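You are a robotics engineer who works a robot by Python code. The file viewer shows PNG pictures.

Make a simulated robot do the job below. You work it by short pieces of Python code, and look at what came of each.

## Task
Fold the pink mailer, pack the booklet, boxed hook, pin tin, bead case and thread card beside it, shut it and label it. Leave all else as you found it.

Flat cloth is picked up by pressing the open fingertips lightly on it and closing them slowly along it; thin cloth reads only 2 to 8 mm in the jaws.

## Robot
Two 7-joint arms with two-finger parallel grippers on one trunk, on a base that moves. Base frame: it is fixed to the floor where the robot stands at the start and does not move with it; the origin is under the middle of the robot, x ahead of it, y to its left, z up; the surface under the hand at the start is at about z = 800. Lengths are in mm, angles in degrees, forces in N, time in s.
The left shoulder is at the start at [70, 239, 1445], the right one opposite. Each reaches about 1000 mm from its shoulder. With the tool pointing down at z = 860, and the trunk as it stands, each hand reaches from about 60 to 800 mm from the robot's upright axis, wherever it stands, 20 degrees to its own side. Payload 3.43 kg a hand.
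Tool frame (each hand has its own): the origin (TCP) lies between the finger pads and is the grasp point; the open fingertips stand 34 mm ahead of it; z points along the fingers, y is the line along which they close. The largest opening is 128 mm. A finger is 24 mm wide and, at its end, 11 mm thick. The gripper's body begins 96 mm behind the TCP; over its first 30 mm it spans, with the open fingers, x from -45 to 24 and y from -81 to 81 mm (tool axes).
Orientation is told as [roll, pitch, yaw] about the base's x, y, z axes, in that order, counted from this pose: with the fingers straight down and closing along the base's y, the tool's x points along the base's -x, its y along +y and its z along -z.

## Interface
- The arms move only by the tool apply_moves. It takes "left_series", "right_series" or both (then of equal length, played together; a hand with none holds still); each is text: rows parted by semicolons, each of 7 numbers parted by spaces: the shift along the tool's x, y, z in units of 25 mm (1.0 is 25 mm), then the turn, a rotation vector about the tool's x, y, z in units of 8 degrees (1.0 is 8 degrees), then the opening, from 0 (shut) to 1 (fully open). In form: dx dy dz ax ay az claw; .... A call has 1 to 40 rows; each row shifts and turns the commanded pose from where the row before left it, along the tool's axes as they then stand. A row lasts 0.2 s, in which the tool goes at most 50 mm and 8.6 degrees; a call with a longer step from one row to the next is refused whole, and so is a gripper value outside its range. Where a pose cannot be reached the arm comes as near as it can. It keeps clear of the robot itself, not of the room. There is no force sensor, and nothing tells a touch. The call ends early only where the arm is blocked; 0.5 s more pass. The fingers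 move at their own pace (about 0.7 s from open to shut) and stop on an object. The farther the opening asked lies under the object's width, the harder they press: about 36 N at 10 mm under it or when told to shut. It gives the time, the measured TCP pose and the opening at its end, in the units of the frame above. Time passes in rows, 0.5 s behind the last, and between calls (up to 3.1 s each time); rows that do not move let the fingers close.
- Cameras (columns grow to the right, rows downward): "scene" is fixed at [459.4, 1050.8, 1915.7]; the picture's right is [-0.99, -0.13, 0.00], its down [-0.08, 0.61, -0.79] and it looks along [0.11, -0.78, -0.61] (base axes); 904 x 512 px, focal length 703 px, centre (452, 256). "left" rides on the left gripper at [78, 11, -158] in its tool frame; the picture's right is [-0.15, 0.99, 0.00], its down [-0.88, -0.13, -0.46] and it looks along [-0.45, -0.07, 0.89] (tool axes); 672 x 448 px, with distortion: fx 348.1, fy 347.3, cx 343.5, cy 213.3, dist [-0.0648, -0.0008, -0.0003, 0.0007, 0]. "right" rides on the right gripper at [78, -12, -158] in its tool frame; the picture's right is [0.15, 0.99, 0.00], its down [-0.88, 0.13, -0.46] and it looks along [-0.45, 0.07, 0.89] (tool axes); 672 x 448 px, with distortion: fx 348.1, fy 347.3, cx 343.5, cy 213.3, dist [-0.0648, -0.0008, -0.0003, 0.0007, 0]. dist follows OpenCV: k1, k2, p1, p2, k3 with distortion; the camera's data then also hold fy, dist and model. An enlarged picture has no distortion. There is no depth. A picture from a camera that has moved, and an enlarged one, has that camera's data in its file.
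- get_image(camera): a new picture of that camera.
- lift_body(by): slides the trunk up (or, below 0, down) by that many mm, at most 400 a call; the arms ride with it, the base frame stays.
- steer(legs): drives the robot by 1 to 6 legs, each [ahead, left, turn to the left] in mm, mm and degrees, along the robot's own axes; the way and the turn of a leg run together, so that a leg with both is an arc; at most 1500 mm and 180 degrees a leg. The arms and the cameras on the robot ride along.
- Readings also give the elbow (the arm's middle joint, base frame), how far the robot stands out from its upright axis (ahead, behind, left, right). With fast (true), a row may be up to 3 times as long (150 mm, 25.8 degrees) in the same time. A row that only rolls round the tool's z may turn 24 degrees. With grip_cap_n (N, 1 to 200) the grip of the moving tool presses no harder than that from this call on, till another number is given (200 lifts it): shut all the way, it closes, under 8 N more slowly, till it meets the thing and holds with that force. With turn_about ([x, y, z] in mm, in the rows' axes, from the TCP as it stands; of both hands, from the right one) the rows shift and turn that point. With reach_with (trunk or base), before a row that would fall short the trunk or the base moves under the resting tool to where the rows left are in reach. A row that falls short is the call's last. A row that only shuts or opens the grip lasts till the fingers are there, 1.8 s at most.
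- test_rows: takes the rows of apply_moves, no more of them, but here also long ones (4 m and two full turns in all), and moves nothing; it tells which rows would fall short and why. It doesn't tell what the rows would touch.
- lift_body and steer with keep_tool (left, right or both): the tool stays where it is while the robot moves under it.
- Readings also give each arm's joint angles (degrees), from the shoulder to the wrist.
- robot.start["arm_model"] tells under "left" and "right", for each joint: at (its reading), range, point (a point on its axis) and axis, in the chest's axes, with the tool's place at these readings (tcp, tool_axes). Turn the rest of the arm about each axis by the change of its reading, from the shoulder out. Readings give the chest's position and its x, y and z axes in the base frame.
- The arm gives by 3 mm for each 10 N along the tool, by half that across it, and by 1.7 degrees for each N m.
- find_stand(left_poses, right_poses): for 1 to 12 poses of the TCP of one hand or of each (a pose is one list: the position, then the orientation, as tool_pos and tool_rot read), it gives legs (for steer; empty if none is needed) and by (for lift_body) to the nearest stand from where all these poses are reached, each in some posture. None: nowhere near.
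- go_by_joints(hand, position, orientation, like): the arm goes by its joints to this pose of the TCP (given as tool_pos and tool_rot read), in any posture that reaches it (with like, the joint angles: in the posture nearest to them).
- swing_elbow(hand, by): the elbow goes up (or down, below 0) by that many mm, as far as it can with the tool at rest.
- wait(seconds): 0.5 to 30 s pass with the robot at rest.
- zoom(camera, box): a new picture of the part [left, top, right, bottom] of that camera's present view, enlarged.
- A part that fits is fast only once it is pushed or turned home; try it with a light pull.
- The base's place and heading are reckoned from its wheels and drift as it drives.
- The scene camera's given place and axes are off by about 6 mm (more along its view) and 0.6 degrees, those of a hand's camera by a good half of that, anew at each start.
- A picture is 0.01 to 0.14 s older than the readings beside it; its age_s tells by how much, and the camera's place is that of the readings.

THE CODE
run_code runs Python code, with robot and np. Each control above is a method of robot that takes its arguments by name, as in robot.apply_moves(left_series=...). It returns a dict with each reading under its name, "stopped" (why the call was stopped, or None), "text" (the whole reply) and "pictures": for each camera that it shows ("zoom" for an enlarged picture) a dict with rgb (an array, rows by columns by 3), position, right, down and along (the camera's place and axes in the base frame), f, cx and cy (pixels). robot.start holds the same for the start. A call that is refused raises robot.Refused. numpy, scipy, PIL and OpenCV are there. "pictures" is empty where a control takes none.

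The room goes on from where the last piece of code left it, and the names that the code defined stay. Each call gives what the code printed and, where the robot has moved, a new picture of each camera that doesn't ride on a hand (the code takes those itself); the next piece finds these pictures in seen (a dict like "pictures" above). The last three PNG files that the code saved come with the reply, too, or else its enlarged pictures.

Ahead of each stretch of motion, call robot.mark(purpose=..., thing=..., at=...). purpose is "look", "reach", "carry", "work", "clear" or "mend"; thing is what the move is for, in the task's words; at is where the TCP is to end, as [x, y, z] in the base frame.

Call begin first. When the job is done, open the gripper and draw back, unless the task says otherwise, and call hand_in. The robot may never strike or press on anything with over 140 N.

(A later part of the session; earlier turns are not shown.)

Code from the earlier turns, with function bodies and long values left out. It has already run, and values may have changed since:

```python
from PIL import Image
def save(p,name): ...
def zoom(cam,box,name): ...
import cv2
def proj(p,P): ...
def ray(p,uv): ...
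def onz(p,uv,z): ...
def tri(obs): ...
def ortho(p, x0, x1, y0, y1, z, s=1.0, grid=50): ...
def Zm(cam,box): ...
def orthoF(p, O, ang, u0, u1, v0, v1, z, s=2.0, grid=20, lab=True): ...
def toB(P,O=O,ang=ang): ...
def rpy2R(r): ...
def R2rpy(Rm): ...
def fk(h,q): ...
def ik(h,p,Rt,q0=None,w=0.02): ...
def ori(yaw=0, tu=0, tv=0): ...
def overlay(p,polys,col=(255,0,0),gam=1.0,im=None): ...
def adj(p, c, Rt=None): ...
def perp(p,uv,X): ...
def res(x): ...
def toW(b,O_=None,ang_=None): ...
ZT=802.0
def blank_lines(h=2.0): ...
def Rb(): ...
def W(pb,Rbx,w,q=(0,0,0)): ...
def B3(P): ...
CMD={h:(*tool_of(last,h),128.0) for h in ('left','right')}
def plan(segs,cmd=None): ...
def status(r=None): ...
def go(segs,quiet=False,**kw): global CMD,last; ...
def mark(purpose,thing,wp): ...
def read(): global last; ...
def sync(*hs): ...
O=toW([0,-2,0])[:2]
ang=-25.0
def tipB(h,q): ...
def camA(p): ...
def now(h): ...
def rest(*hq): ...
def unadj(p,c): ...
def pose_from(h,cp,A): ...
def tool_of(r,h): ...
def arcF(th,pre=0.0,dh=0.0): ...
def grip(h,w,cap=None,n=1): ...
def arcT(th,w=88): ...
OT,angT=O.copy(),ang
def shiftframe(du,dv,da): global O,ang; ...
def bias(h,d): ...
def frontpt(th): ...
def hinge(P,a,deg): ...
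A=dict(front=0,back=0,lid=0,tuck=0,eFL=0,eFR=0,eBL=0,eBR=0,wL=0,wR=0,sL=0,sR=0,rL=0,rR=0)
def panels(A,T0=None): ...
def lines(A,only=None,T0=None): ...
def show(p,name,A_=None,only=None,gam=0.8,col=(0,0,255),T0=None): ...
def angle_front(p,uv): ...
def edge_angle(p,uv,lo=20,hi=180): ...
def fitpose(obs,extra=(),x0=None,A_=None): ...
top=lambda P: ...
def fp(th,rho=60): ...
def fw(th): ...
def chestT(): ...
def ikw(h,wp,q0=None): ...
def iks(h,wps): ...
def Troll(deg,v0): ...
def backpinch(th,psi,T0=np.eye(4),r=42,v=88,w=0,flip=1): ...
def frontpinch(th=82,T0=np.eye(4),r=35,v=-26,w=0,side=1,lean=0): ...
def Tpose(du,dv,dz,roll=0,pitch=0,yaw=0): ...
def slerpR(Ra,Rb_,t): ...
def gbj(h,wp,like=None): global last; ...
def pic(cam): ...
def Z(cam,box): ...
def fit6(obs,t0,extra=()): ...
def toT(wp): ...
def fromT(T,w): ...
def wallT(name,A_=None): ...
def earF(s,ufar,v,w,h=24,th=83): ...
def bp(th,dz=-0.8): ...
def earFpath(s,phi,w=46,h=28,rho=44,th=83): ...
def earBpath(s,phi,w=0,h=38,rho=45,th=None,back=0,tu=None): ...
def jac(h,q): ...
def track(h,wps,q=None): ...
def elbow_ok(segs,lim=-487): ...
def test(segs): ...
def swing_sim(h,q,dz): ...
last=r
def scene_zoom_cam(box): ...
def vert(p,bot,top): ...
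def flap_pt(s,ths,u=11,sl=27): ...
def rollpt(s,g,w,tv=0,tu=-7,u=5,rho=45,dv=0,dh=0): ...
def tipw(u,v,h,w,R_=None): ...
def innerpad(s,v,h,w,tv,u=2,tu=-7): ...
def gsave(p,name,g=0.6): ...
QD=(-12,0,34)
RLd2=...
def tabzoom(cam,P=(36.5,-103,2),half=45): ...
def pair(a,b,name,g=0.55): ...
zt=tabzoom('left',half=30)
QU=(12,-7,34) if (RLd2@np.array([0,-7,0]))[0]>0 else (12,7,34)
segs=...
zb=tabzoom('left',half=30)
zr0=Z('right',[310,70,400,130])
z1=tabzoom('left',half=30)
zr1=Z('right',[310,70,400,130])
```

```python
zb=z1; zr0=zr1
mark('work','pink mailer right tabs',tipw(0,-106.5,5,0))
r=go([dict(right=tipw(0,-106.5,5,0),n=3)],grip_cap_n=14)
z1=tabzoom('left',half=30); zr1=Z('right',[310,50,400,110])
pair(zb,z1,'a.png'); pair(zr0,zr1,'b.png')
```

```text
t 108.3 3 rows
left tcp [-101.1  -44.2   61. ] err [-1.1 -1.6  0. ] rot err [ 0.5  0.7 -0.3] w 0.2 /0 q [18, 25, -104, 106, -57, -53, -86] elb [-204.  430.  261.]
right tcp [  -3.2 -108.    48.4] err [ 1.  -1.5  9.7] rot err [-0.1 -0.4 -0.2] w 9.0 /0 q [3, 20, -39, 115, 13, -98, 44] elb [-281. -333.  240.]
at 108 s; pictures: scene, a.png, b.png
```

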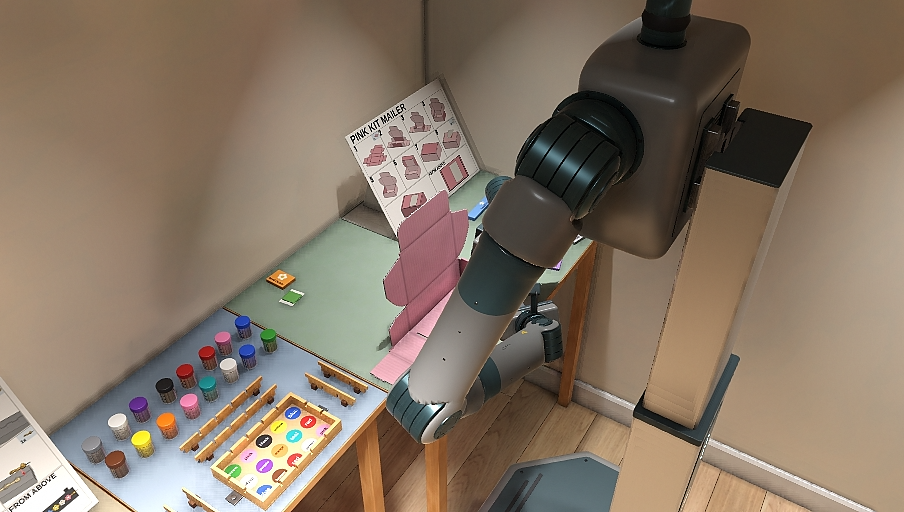

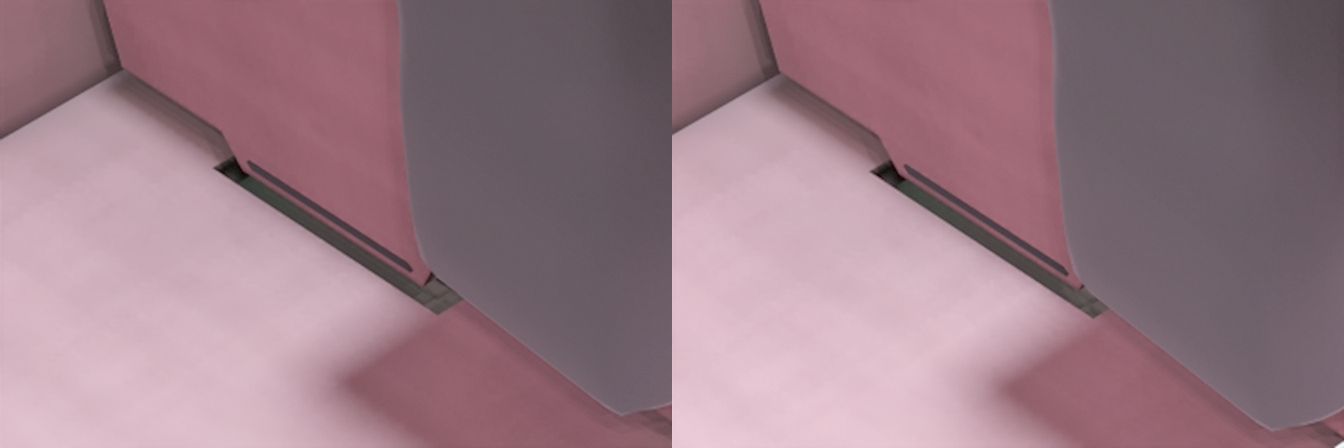

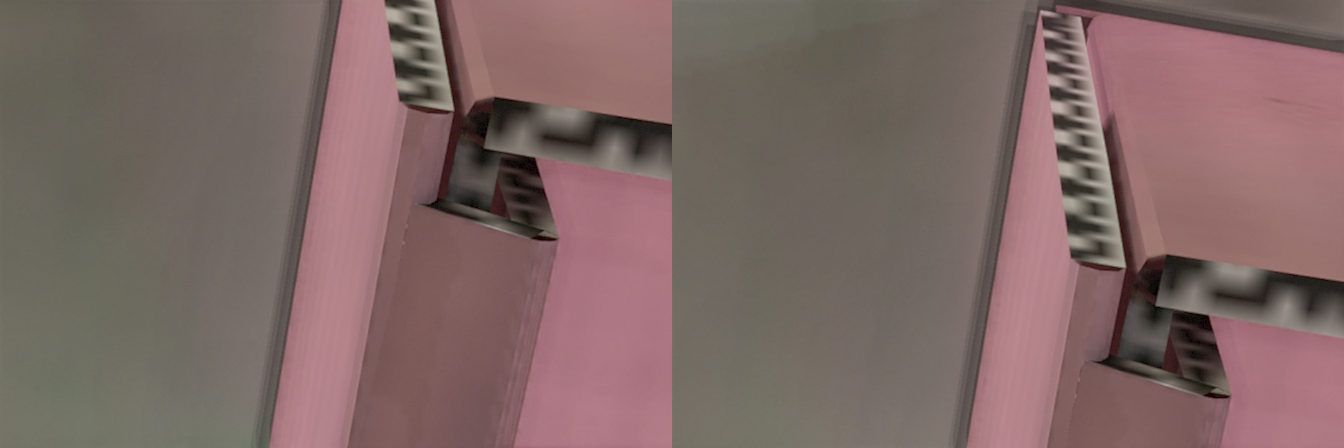

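```python
segs=[dict(left=W((-82,-68,104),RLd2,0,QU),right=tipw(0,-106.5,10,0),n=2),dict(left=W((-47,-105.5,84),RLd2,0,QD)),dict(left=W((-47,-105.5,64),RLd2,0,QD),n=3)]
mark('work','pink mailer right wall top',segs[-1]['left']); r=go(segs,grip_cap_n=8)
rest(('left',QD))
z1=tabzoom('left',half=30); zr1=Z('right',[310,70,400,130])
pair(zb,z1,'a.png'); pair(zr0,zr1,'b.png')
```

```text
t 110.1 7 rows
left tcp [-64.9 -89.2  98.3] err [ 0.1 -3.4 10. ] rot err [-0.4 -0.2 -0.3] w 0.2 /0 q [22, 20, -102, 107, -50, -54, -92] elb [-179.  395.  258.]
right tcp [  -3.1 -108.1   48. ] err [ 1.1 -1.6  4.3] rot err [-0.  -0.4 -0.2] w 8.5 /0 q [2, 20, -39, 115, 13, -98, 44] elb [-279. -335.  238.]
left pt [ -49.35 -107.31   72.36] cmd [ -47.  -105.5   64. ] rot err [-0.46 -0.37 -0.33]
at 110 s; pictures: scene, a.png, b.png
```

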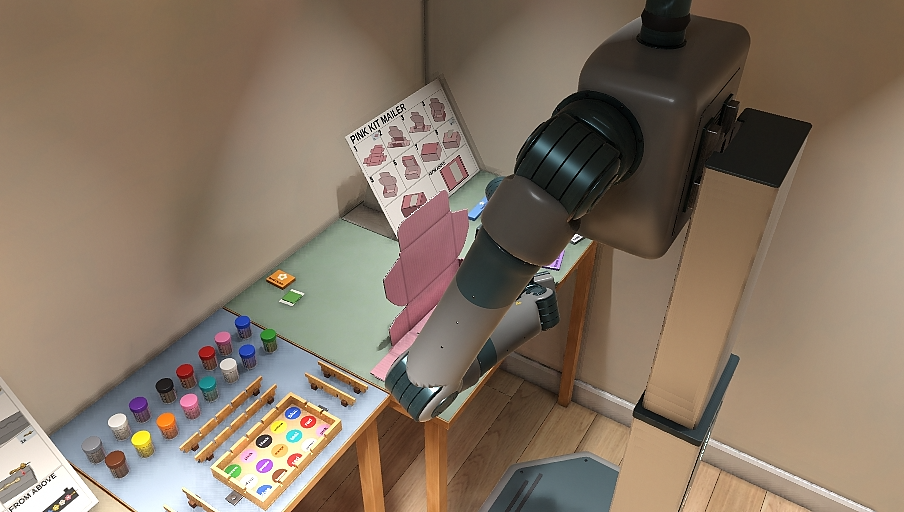

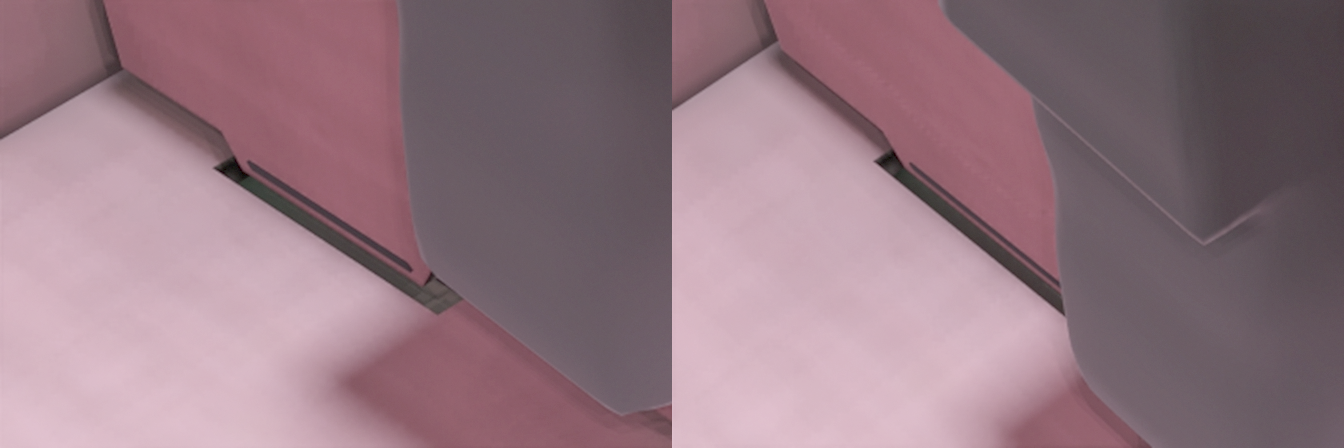

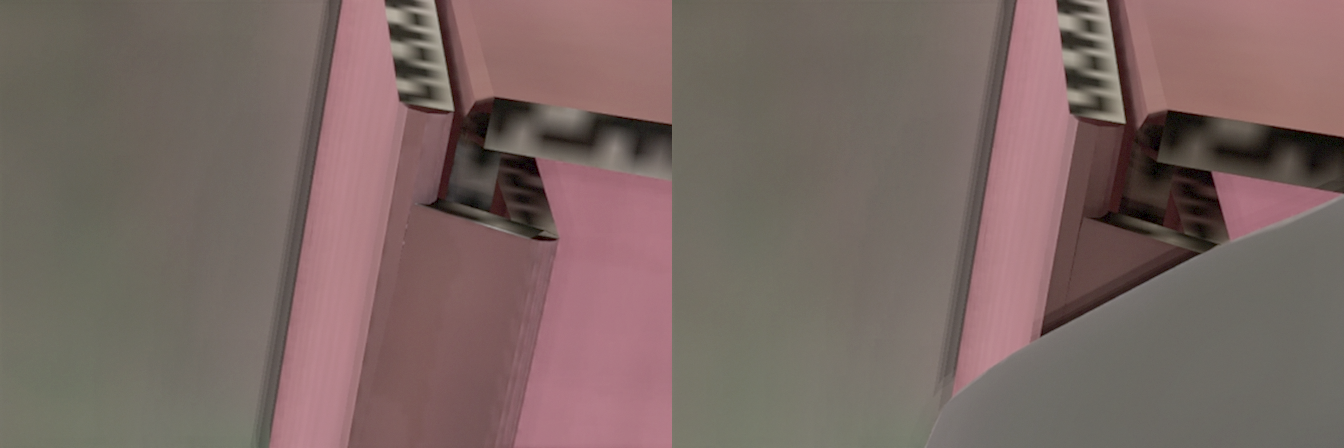

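```python
zz=tabzoom('left',P=(42,-103,2),half=18)
for nm,p in (('a',z1),('b',zb)):
    Image.fromarray((255*(orthoF(p,O,ang,15,72,-116,-92,ZT+3,16,grid=2)/255.)**0.5).astype(np.uint8)).save(nm+'.png')
    print(nm,B3(p['position']))
a=np.hstack([np.array(Image.open('a.png')),np.array(Image.open('b.png'))]); Image.fromarray(a).save('a.png')
pl=pic('left'); show(pl,'b.png')
```

```text
a [-149.87   -4.92  227.87]
b [-182.48   36.35  196.38]
at 110 s; pictures: a.png, b.png
```

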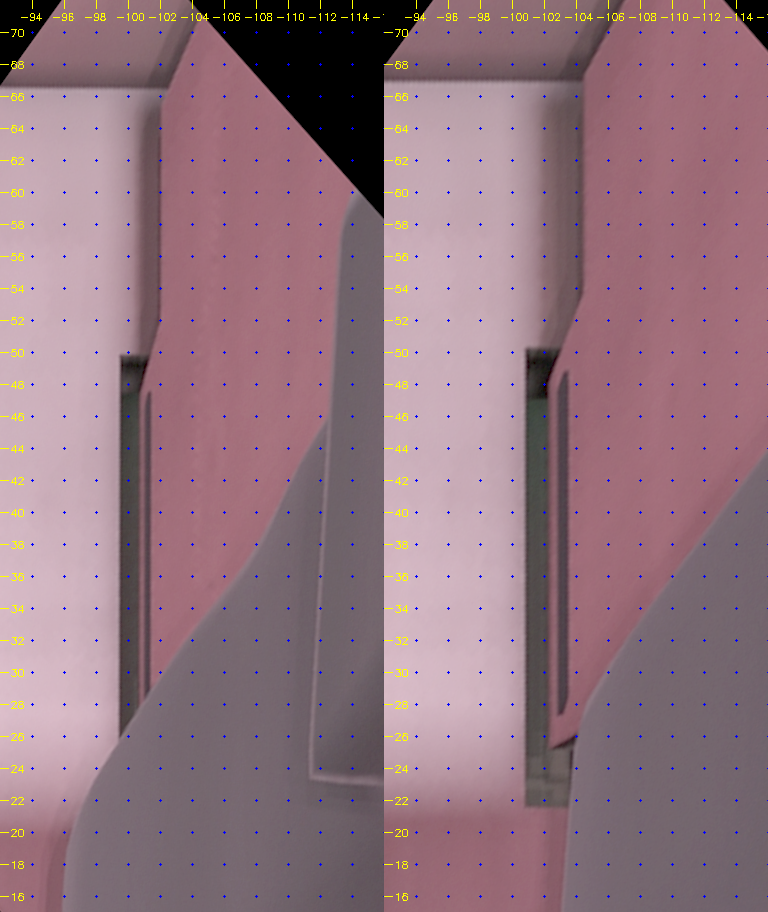

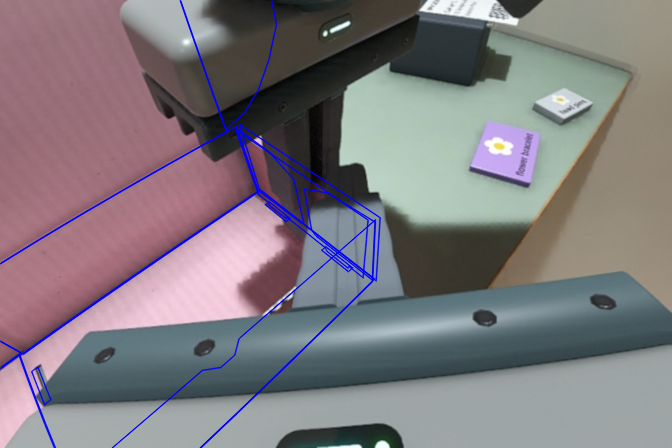

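```python
import inspect
print(status())
print(O,ang,OT,angT)
print(A)
```

```text
left tcp [-64.9 -89.2  98.3] err [ 0.1 -3.4 10. ] rot err [-0.4 -0.2 -0.3] w 0.2 /0 q [22, 20, -102, 107, -50, -54, -92] elb [-179.  395.  258.]
right tcp [  -3.1 -108.1   48. ] err [ 1.1 -1.6  4.3] rot err [-0.  -0.4 -0.2] w 8.5 /0 q [2, 20, -39, 115, 13, -98, 44] elb [-279. -335.  238.]
None
[ 590.99 -133.07] -25.775203799612537 [ 610.04 -153.37] -25.0
{'front': 90, 'back': 88, 'lid': 0, 'tuck': 0, 'eFL': -15, 'eFR': 90, 'eBL': 0, 'eBR': 90, 'wL': 0, 'wR': 0, 'sL': 0, 'sR': 90, 'rL': 0, 'rR': 180}
at 110 s; pictures: none, as the robot has not moved
```

```python
ps=pic('scene'); pl=pic('left'); pr=pic('right')
c=proj(ps,toW((0,0,40))); print(c)
z=Z('scene',[c[0]-120,c[1]-90,c[0]+120,c[1]+60])
gsave(z,'a.png',0.7); gsave(pl,'b.png'); gsave(pr,'c.png')
```

```text
[461.94 304.69]
at 110 s; pictures: a.png, b.png, c.png
```

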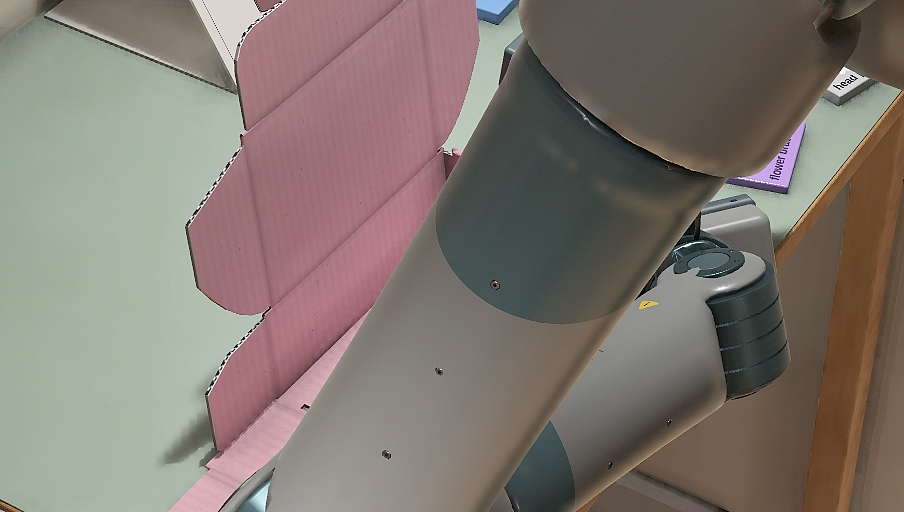

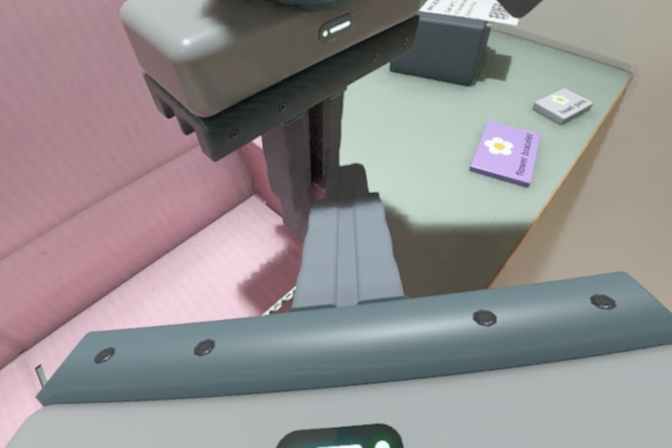

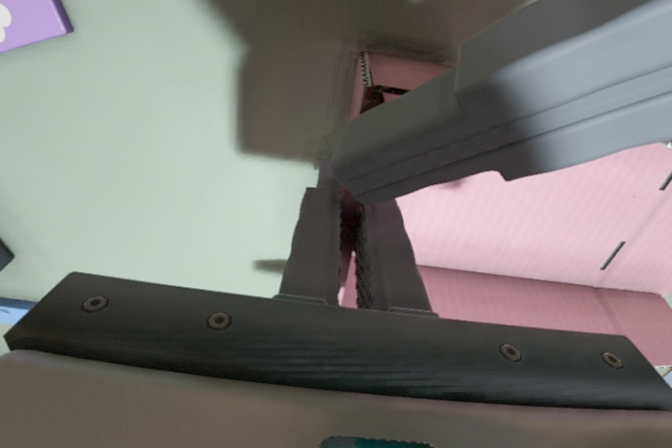

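```python
print(last['text'])
z=tabzoom('left',(36.5,-103,2),45); gsave(z,'a.png',0.5)
z2=Z('right',[320,30,470,130]); gsave(z2,'b.png',0.4)
```

```text
time_s: 110.1
left_tool_pos: [493.8, -185.2, 900.3]
left_tool_rot: [14.5, 66.7, 124.6]
left_gripper_width: 0.2
left_joint angles: [21.9, 20.3, -101.5, 106.9, -49.5, -53.9, -92.0]
left_elbow: [601.7, 300.2, 1059.9]
right_tool_pos: [541.2, -229.1, 850.0]
right_tool_rot: [0.0, -7.4, -26.0]
right_gripper_width: 8.5
right_joint angles: [2.5, 20.5, -38.7, 114.8, 12.7, -97.7, 43.5]
right_elbow: [193.5, -313.6, 1039.6]
left joints allow a turn about the tool's z of: [110.0, -290.0]
right joints allow a turn about the tool's z of: [100.0, -300.0]
trunk travel left (down, up): [-926.0, 14.0]
robot x, y, heading: [249.1, 68.6, -25.5]
stands out: [424.0, 299.0, 426.0, 450.0]
chest position: [250.6, 71.1, 1446.1]
chest axes: [[0.9017, -0.4323, 0.0004], [0.4323, 0.9017, -0.0006], [-0.0001, 0.0007, 1.0]]
at 110 s; pictures: a.png, b.png
```

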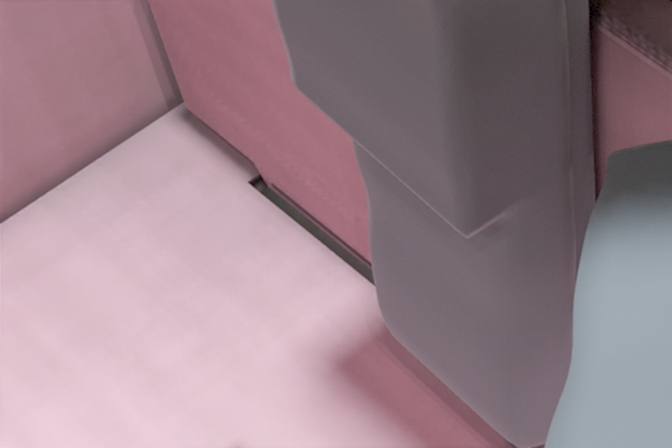

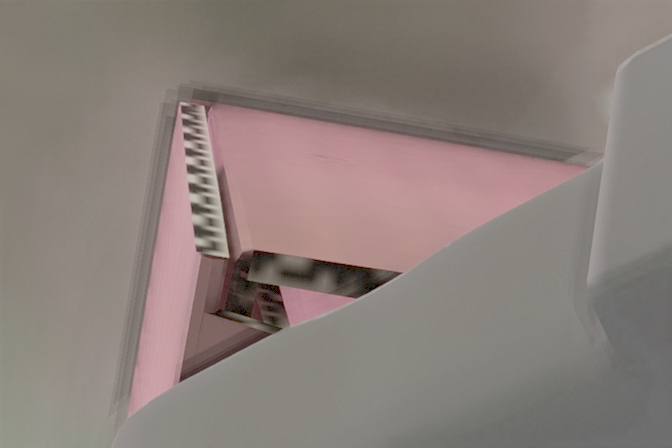

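```python
p,Rm=now('left'); pc,Rc,_=CMD['left']
print('tool axes (box)',(Rb().T@Rm).round(2)); e=p-pc
et=Rm.T@e; F=et/np.array([.15,.15,.3]); print('F tool',F,'F box',Rb().T@Rm@F)
print('QD',QD,'actual',B3(p+Rm@np.array(QD,float)))
print('cam',B3(z['position']))
cs=[B3(p+Rm@np.array([x,y,34.])) for x in(-12,12) for y in(-11,0,11)]
print(np.round(cs,1))
pl=pic('left')
o=orthoF(z,O,ang,20,75,-115,-90,3,14,5) 
print(type(o)); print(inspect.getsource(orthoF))
```

```text
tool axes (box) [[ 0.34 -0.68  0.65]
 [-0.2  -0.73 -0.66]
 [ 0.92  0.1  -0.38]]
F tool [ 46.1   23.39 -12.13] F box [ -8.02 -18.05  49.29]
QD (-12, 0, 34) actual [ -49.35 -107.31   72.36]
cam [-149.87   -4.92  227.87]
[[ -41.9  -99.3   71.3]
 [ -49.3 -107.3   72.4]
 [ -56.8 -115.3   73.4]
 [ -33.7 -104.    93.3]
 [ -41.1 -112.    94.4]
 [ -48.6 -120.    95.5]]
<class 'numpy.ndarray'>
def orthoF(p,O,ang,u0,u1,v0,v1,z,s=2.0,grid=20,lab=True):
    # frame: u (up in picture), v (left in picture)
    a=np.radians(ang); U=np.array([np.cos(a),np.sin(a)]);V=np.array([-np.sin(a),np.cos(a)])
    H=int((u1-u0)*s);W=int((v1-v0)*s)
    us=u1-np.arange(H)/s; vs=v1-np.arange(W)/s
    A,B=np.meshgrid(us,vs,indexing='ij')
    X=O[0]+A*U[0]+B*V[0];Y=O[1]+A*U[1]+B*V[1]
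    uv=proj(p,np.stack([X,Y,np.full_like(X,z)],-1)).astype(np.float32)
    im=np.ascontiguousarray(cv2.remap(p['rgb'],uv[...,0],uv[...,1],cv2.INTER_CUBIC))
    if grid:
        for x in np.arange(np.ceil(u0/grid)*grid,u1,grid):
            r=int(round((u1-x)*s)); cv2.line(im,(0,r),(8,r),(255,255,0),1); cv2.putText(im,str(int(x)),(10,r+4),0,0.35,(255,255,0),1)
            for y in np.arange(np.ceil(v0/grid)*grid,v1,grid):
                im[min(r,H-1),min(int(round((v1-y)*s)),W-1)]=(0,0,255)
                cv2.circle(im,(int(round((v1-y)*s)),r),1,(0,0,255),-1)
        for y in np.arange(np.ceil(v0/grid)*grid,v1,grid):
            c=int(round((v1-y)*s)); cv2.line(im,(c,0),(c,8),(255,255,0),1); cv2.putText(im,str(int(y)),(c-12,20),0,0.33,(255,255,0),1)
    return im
at 110 s; pictures: none, as the robot has not moved
```

```python
z0=z
p,Rm,_=CMD['right']
wp=tipw(0,-106.5,14,15)
mark('work','mailer: right tabs into their slots',wp)
seg=[dict(right=wp,n=2,jump=True)]
if test(seg): go(seg,grip_cap_n=200)
z1=tabzoom('left',(36.5,-103,2),45); pair(z0,z1,'a.png',0.5)
```

```text
right elbow nearest the wall: -318 at row 2; end [  3.  20. -39. 114.  13. -98.  43.] [-311. -318.  238.]
2 rows: every row is in reach
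t 111.4 2 rows
left tcp [-64.8 -89.4  97.8] err [ 0.2 -3.6  9.5] rot err [-0.6 -0.4 -0.4] w 0.2 /0 q [22, 20, -102, 107, -50, -54, -92] elb [-176.  393.  257.]
right tcp [  -4.6 -107.8   46.4] err [-0.4 -1.3 -1.3] rot err [-0.  -0.4 -0.2] w 14.8 /15 q [2, 21, -39, 115, 12, -97, 44] elb [-280. -336.  237.]
at 111 s; pictures: scene, a.png
```

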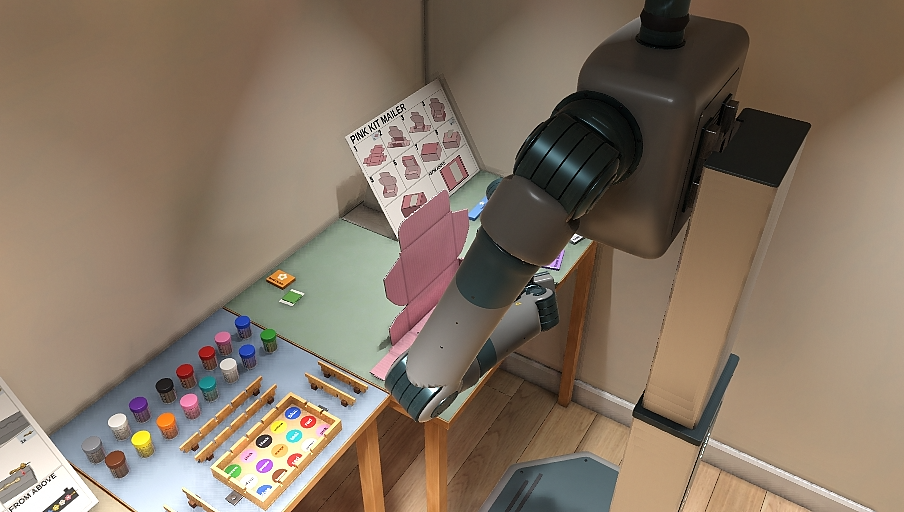

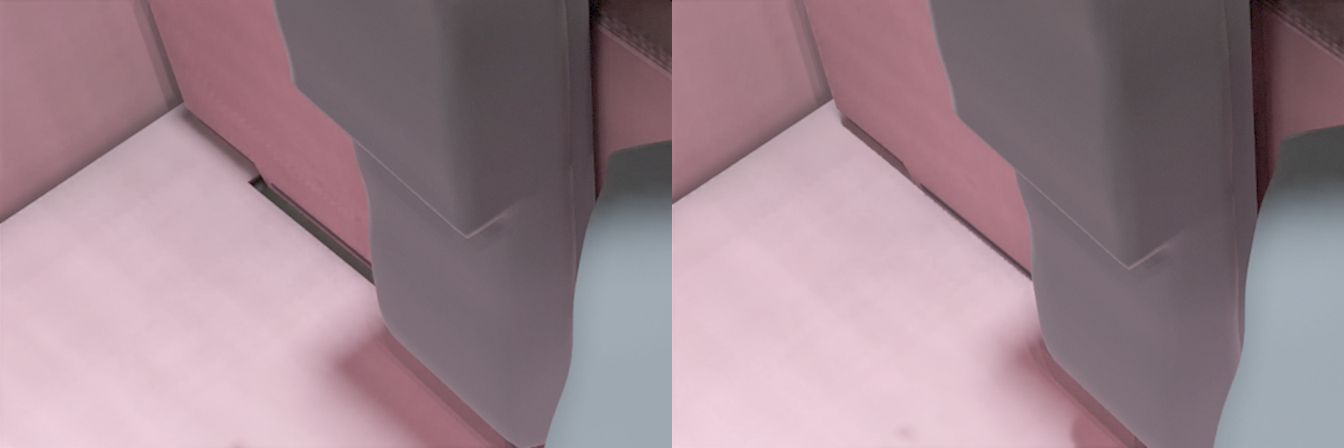

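```python
wp=W((-47,-105.5,86),RLd2,0,QD)
mark('clear','mailer: right side wall',wp)
seg=[dict(left=wp,n=3)]
if test(seg): go(seg,grip_cap_n=200)
z2=tabzoom('left',(36.5,-103,2),45); pair(z1,z2,'a.png',0.5)
gsave(pic('right'),'b.png',0.5)
```

```text
3 rows: every row is in reach
t 112.5 3 rows
left tcp [-64.3 -86.  109.8] err [ 0.7 -0.3 -0.5] rot err [ 0.5  0.7 -0.2] w 0.2 /0 q [23, 21, -102, 110, -46, -56, -96] elb [-173.  395.  261.]
right tcp [  -3.6 -110.2   45.9] err [ 0.5 -3.7 -1.8] rot err [-0.  -0.4 -0.2] w 14.8 /15 q [2, 21, -39, 115, 13, -97, 44] elb [-283. -339.  238.]
at 113 s; pictures: scene, a.png, b.png
```

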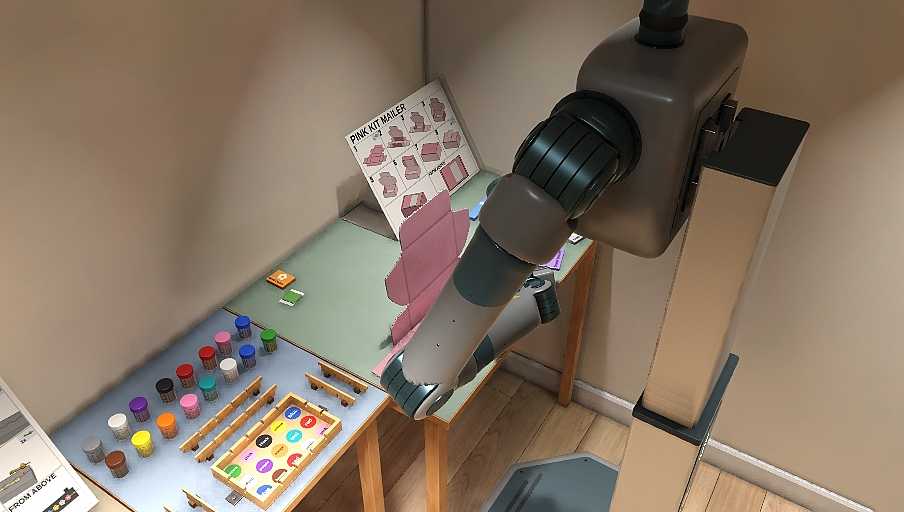

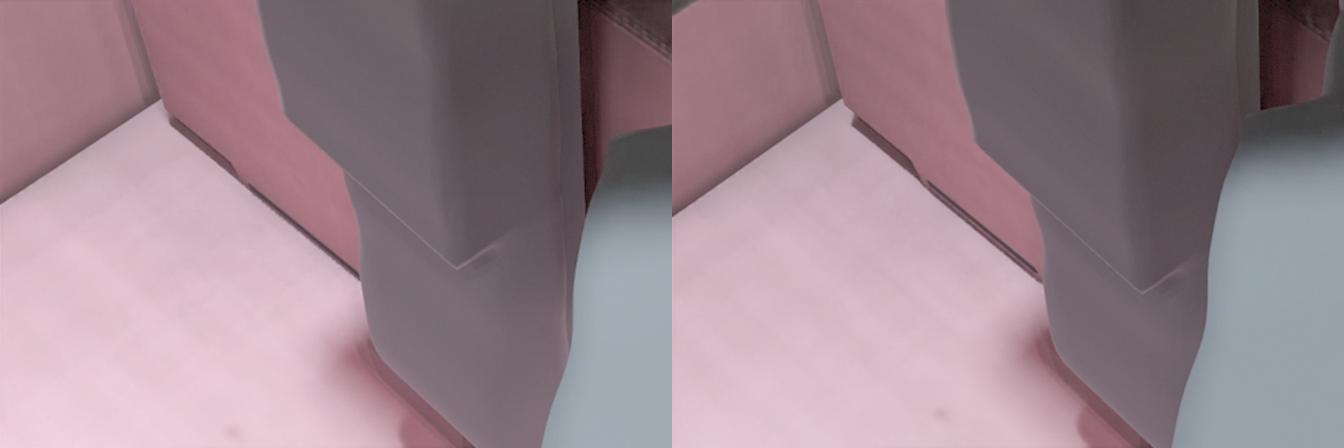

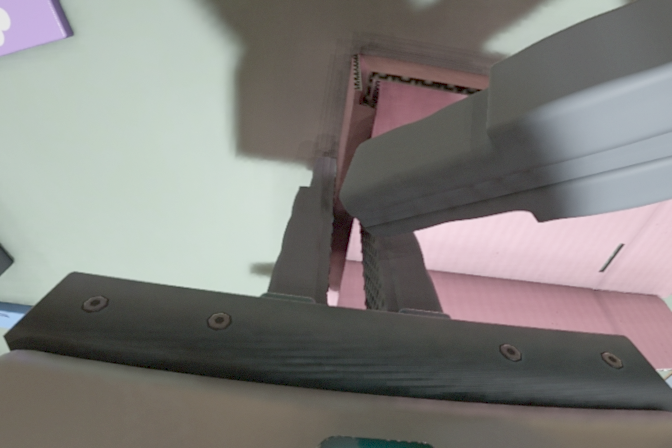

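```python
def up(p,box,s=4):
    im=p['rgb'][box[1]:box[3],box[0]:box[2]]
    im=cv2.resize(im,None,fx=s,fy=s,interpolation=cv2.INTER_CUBIC)
    return (255*(im/255.)**0.5).astype(np.uint8)
ims=[up(q,(150,85,300,215),3) for q in (z0,z1,z2)]
Image.fromarray(np.hstack(ims)).save('a.png')
for q in (z0,z1,z2):
    P=np.array([63.5,-101,5.]); c=proj(q,toW(P))
    print(c.round(1),[ (proj(q,toW(P+d))-c).round(1) for d in np.eye(3)], proj(q,toW((51,-100,3))).round(1))
ims=[orthoF(q,O,ang,10,80,-112,-88,3,12,5) for q in (z0,z1,z2)]
Image.fromarray((255*(np.hstack(ims)/255.)**0.5).astype(np.uint8)).save('b.png')
```

```text
[185.  108.4] [array([-4.9, -3.9]), array([-6.6,  4.4]), array([-1.9, -5.7])] [244.9 174.7]
[183.6 108.5] [array([-4.9, -4. ]), array([-6.6,  4.5]), array([-1.9, -5.7])] [243.5 175.1]
[183.9 105.6] [array([-4.9, -4. ]), array([-6.4,  4.5]), array([-1.8, -5.3])] [243.1 171.8]
at 113 s; pictures: a.png, b.png
```

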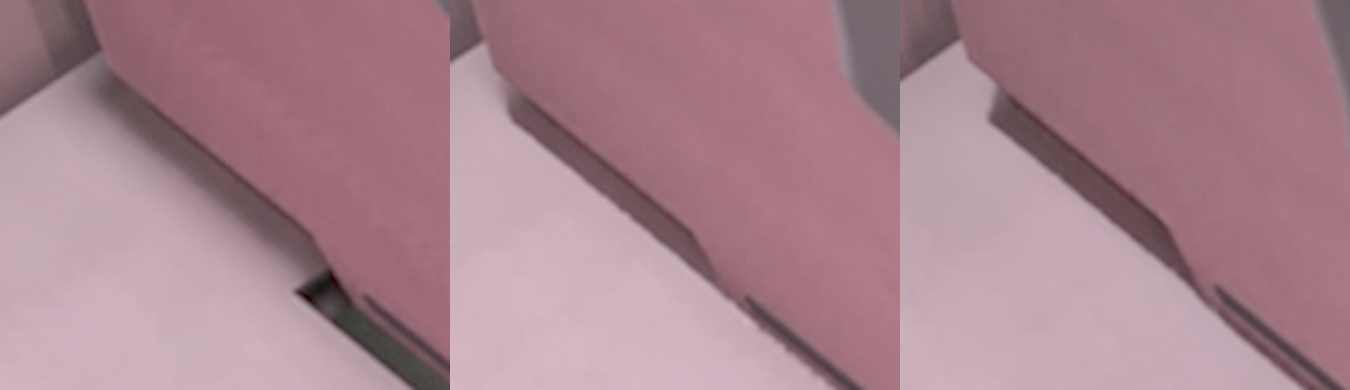

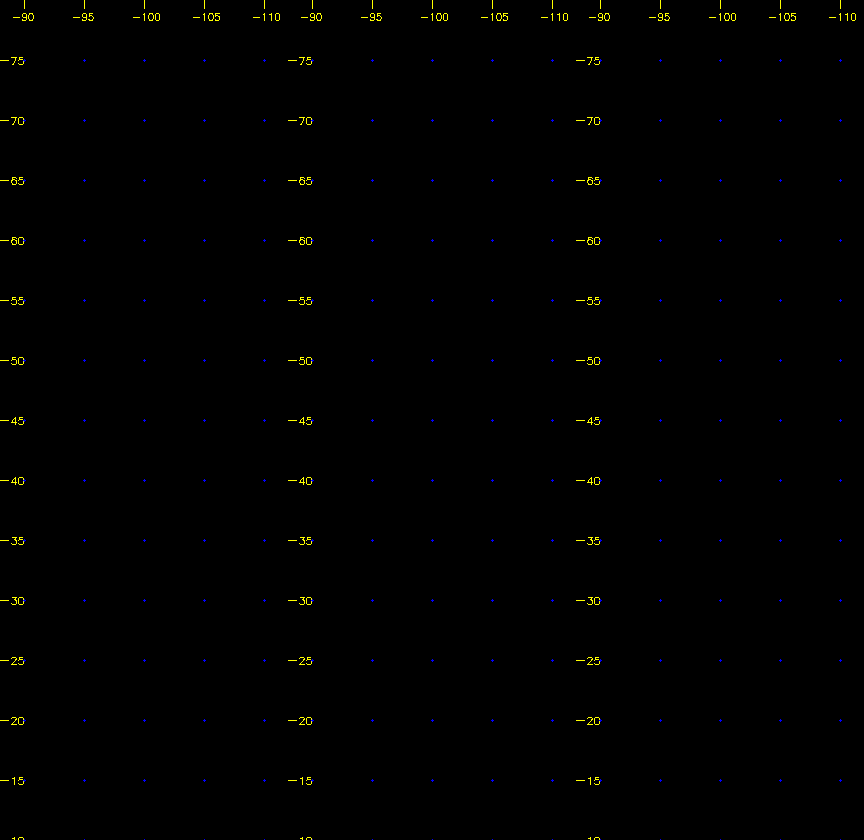

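```python
zr=Z('right',[290,40,470,280])
p,Rm=now('left')
im=(255*(zr['rgb']/255.)**0.45).astype(np.uint8).copy()
im0=im.copy()
def dot(im,q,P,c,r=2):
    x=proj(q,P); cv2.circle(im,(int(round(x[0])),int(round(x[1]))),r,c,-1)
for x in(-12,12):
    for y in(-11,0,11):
        dot(im,zr,p+Rm@np.array([x,y,34.]),(255,0,0) if x<0 else (255,255,0))
for u in range(-67,10,8):
    for v,c in((-101,(0,255,0)),(-110,(0,255,255))):
        dot(im,zr,toW((u,v,75.5)),c,1)
print(im.shape,B3(zr['position']))
Image.fromarray(cv2.resize(np.hstack([im0,im]),None,fx=1.5,fy=1.5,interpolation=cv2.INTER_CUBIC)).save('a.png')
zl=Z('left',[240,100,420,260]); gsave(zl,'b.png',0.45)
zr2=Z('right',[335,45,425,125]); gsave(zr2,'c.png',0.4)
```

```text
(448, 672, 3) [ -98.72 -122.19  190.03]
at 113 s; pictures: b.png, c.png
```

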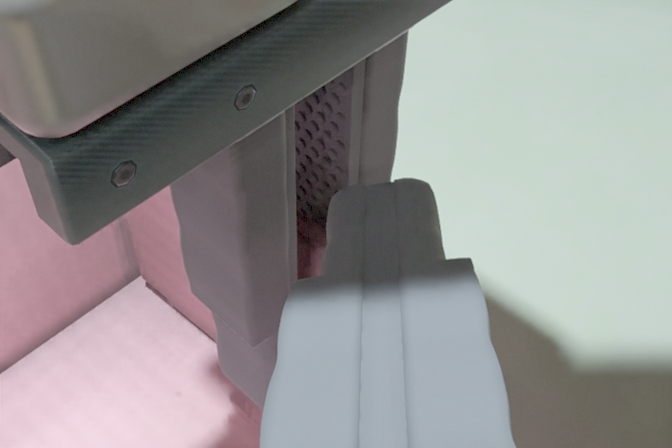

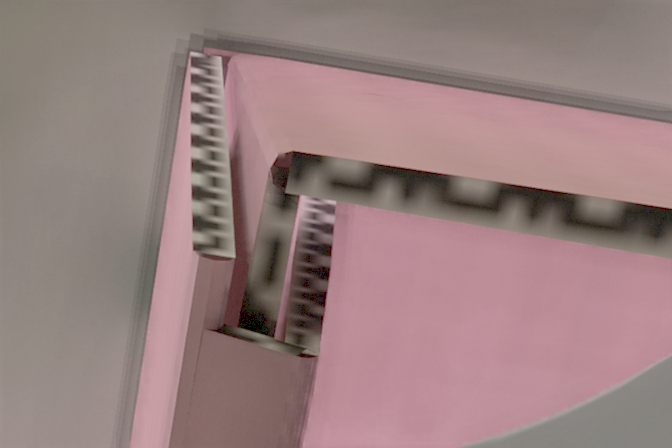

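View a.png

```text
The path a.png is not an absolute path, it should start with `/`. Maybe you meant /a.png?
```

```python
Image.fromarray(cv2.resize(np.hstack([im0[:,120:560],im[:,120:560]]),None,fx=1.6,fy=1.6,interpolation=cv2.INTER_CUBIC)).save('d.png')
```

```text
at 113 s; pictures: d.png
```

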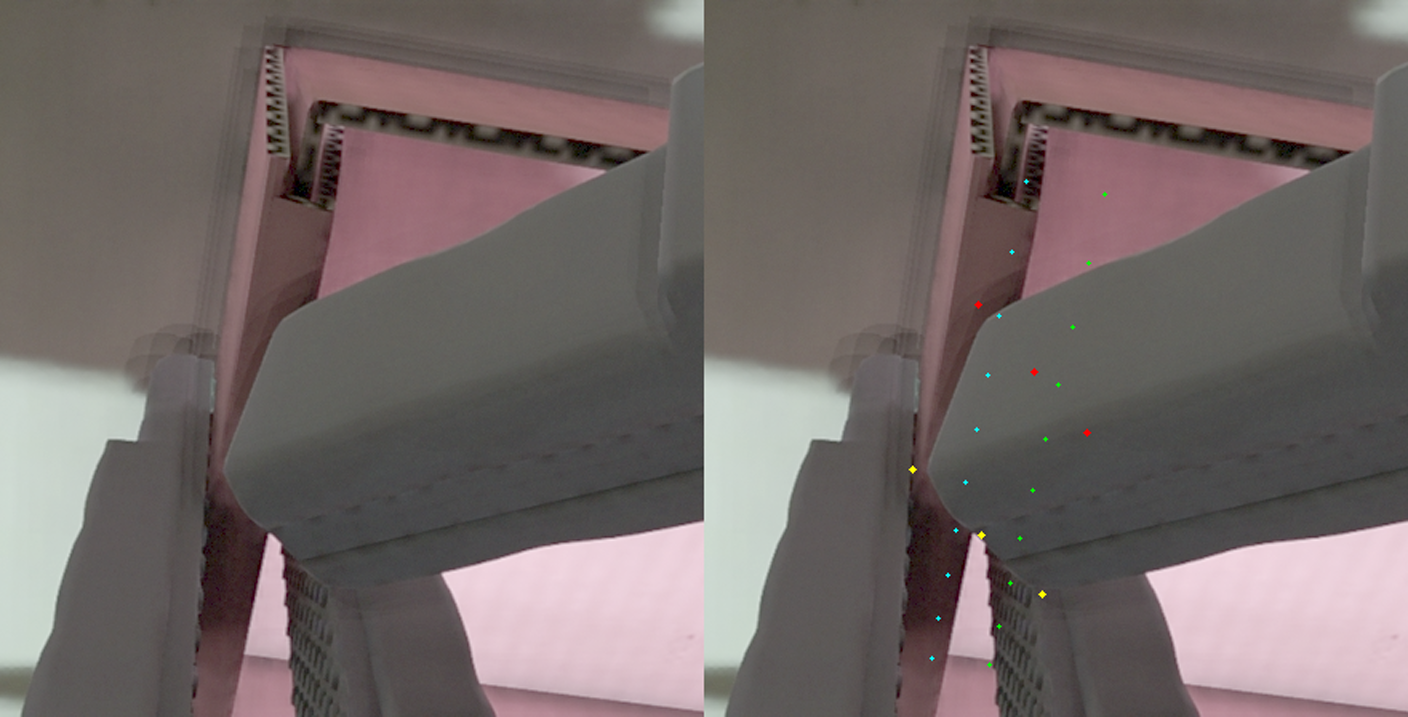

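```python
ps=pic('scene'); c=proj(ps,toW((60,0,120)))
zs=Z('scene',[c[0]-150,c[1]-100,c[0]+150,c[1]+100])
A2=dict(A); A2['back']=86
show(zs,'a.png',A2)
pl=pic('left'); show(pl,'b.png',A2)
```

```text
at 113 s; pictures: a.png, b.png
```

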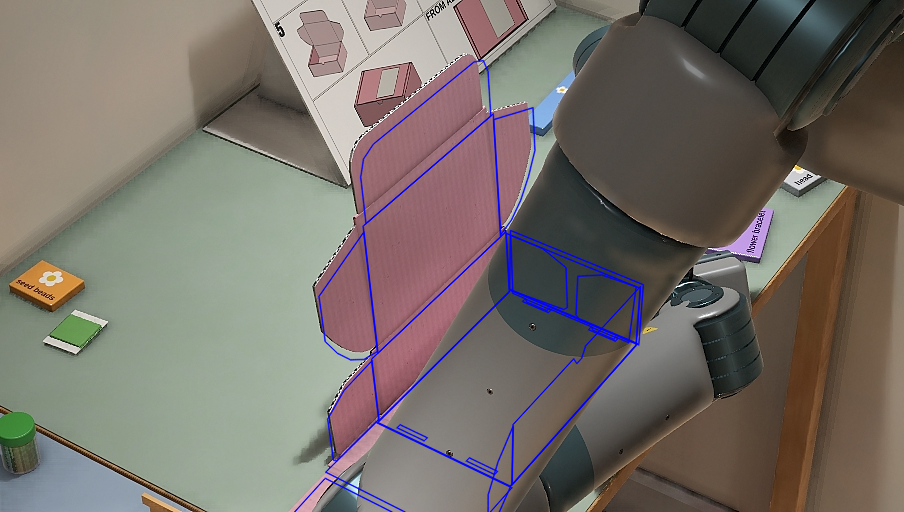

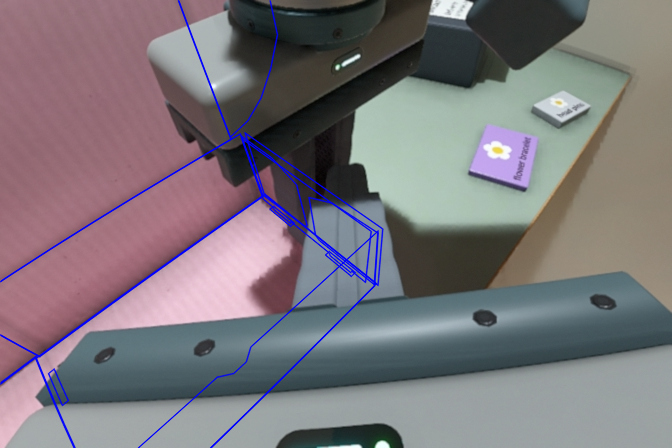

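```python
def crop(p,box,s=8,g=0.4):
    im=p['rgb'][box[1]:box[3],box[0]:box[2]]
    im=cv2.resize(im,None,fx=s,fy=s,interpolation=cv2.INTER_CUBIC)
    return (255*(im/255.)**g).astype(np.uint8)
box=(310,70,430,230); s=5
im=crop(pr,box,s); im2=im.copy()
def dot2(im,q,P,c,r=2):
    x=(proj(q,P)+0.5-np.array(box[:2]))*s-0.5; cv2.circle(im,(int(round(x[0])),int(round(x[1]))),r,c,-1)
cs=np.array([[-41.9,-99.3,71.3],[-49.3,-107.3,72.4],[-56.8,-115.3,73.4],[-33.7,-104.,93.3],[-41.1,-112.,94.4],[-48.6,-120.,95.5]])
for i,c in enumerate(cs): dot2(im2,pr,toW(c),(255,0,0) if i<3 else (255,255,0),3)
for u in range(-67,10,8):
    for v,c in((-102.5,(0,255,0)),(-108.5,(0,255,255))):
        dot2(im2,pr,toW((u,v,75.5)),c,2)
Image.fromarray(np.hstack([im,im2])).save('a.png')
```

```text
at 113 s; pictures: a.png
```

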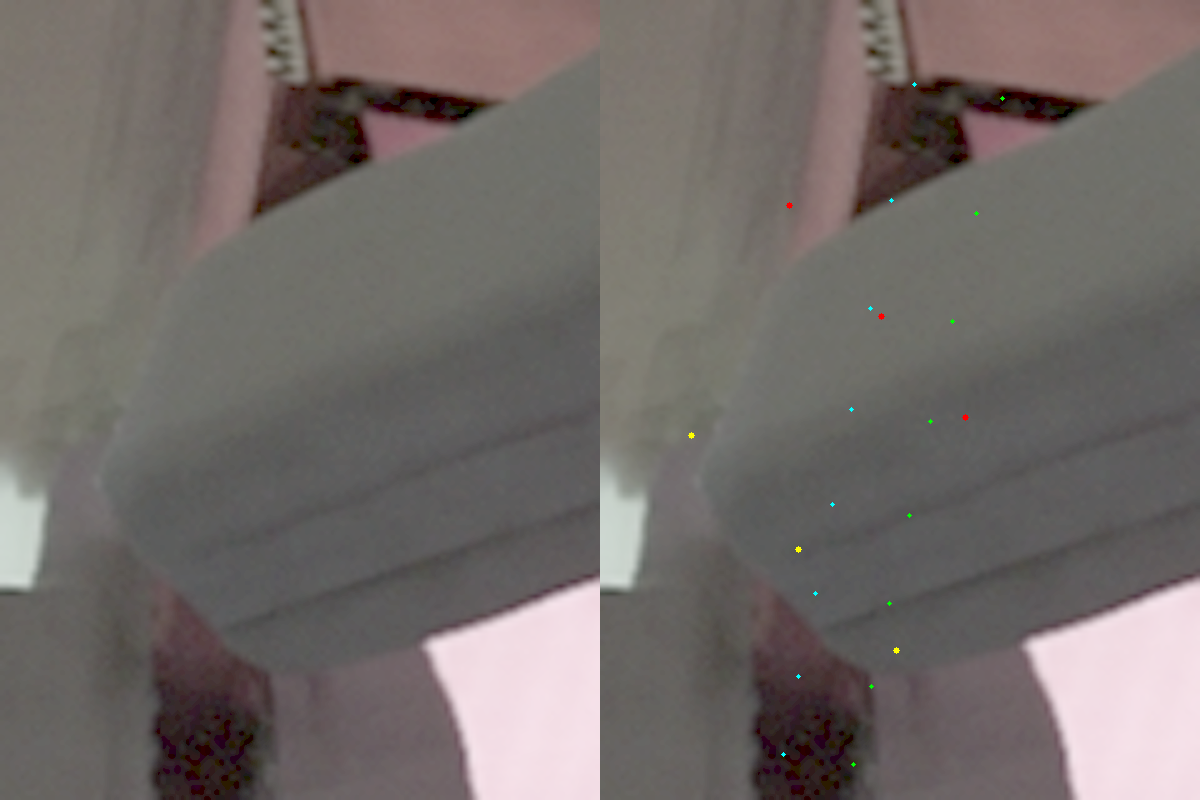

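```python
wr=tipw(0,-106.5,14,0); wl=W((-46,-101,64),RLd2,0,QD)
mark('work','mailer: right tabs into their slots',wl)
seg=[dict(right=wr,left=W((-46,-101,82),RLd2,0,QD),n=4,jump=True),dict(right=tipw(0,-106.5,10,0),left=wl,n=4)]
if test(seg): go(seg,grip_cap_n=8)
z3=tabzoom('left',(45,-103,2),30); gsave(z3,'a.png',0.5)
def force(h):
    p,Rm=now(h); e=Rm.T@(p-CMD[h][0]); return (Rb().T@Rm@(e/np.array([.15,.15,.3]))).round()
print(force('left'))
zr=Z('right',[320,45,430,215]); gsave(zr,'b.png',0.4)
```

```text
right elbow nearest the wall: -319 at row 2; end [  3.  20. -39. 114.  13. -97.  43.] [-311. -319.  237.]
8 rows: every row is in reach
t 114.5 8 rows
left tcp [-63.7 -81.4  94.4] err [ 0.2 -0.2  6.1] rot err [-0.2  0.2 -0.3] w 0.2 /0 q [22, 21, -101, 107, -49, -53, -92] elb [-177.  402.  264.]
right tcp [  -4.1 -109.3   45.2] err [ 0.1 -2.8  1.5] rot err [-0.  -0.4 -0.2] w 9.4 /0 q [2, 21, -39, 114, 13, -97, 43] elb [-283. -339.  238.]
[-1. -2. 28.]
at 115 s; pictures: scene, a.png, b.png
```

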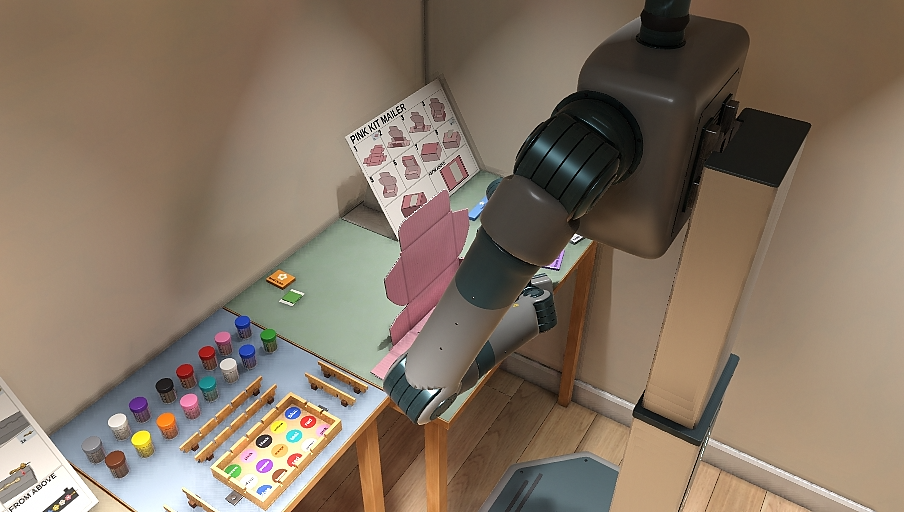

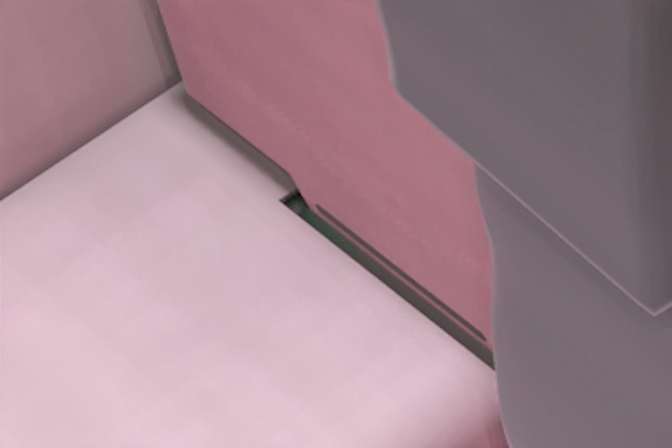

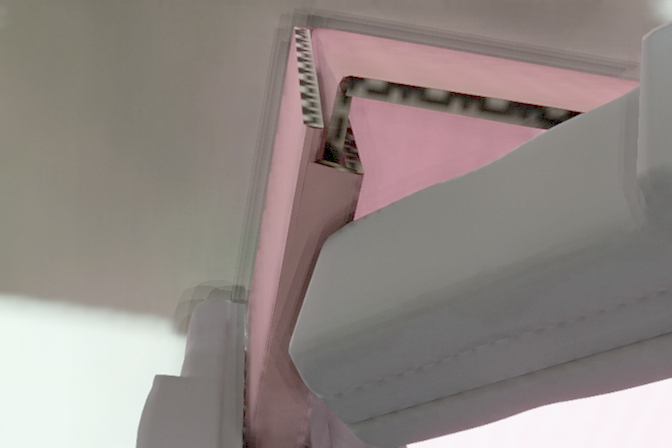

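```python
wl=W((-46,-103,56),RLd2,0,QD)
mark('work','mailer: right tabs into their slots',wl)
seg=[dict(left=wl,n=4)]
if test(seg): go(seg)
z4=tabzoom('left',(45,-103,2),30); pair(z3,z4,'a.png',0.5)
print(force('left'))
zr4=Z('right',[320,45,430,215]); pair(zr,zr4,'b.png',0.4)
```

```text
4 rows: every row is in reach
t 116.0 4 rows
left tcp [-64.7 -81.9  92.2] err [-0.8  1.4 11.9] rot err [-1.1 -0.5  0.1] w 0.2 /0 q [21, 21, -101, 106, -51, -53, -90] elb [-184.  398.  258.]
right tcp [  -3.4 -110.3   42.9] err [ 0.8 -3.8 -0.8] rot err [ 0.3 -0.5 -0.1] w 9.5 /0 q [2, 21, -38, 114, 13, -96, 43] elb [-285. -337.  237.]
[-2. -1. 64.]
at 116 s; pictures: scene, a.png, b.png
```

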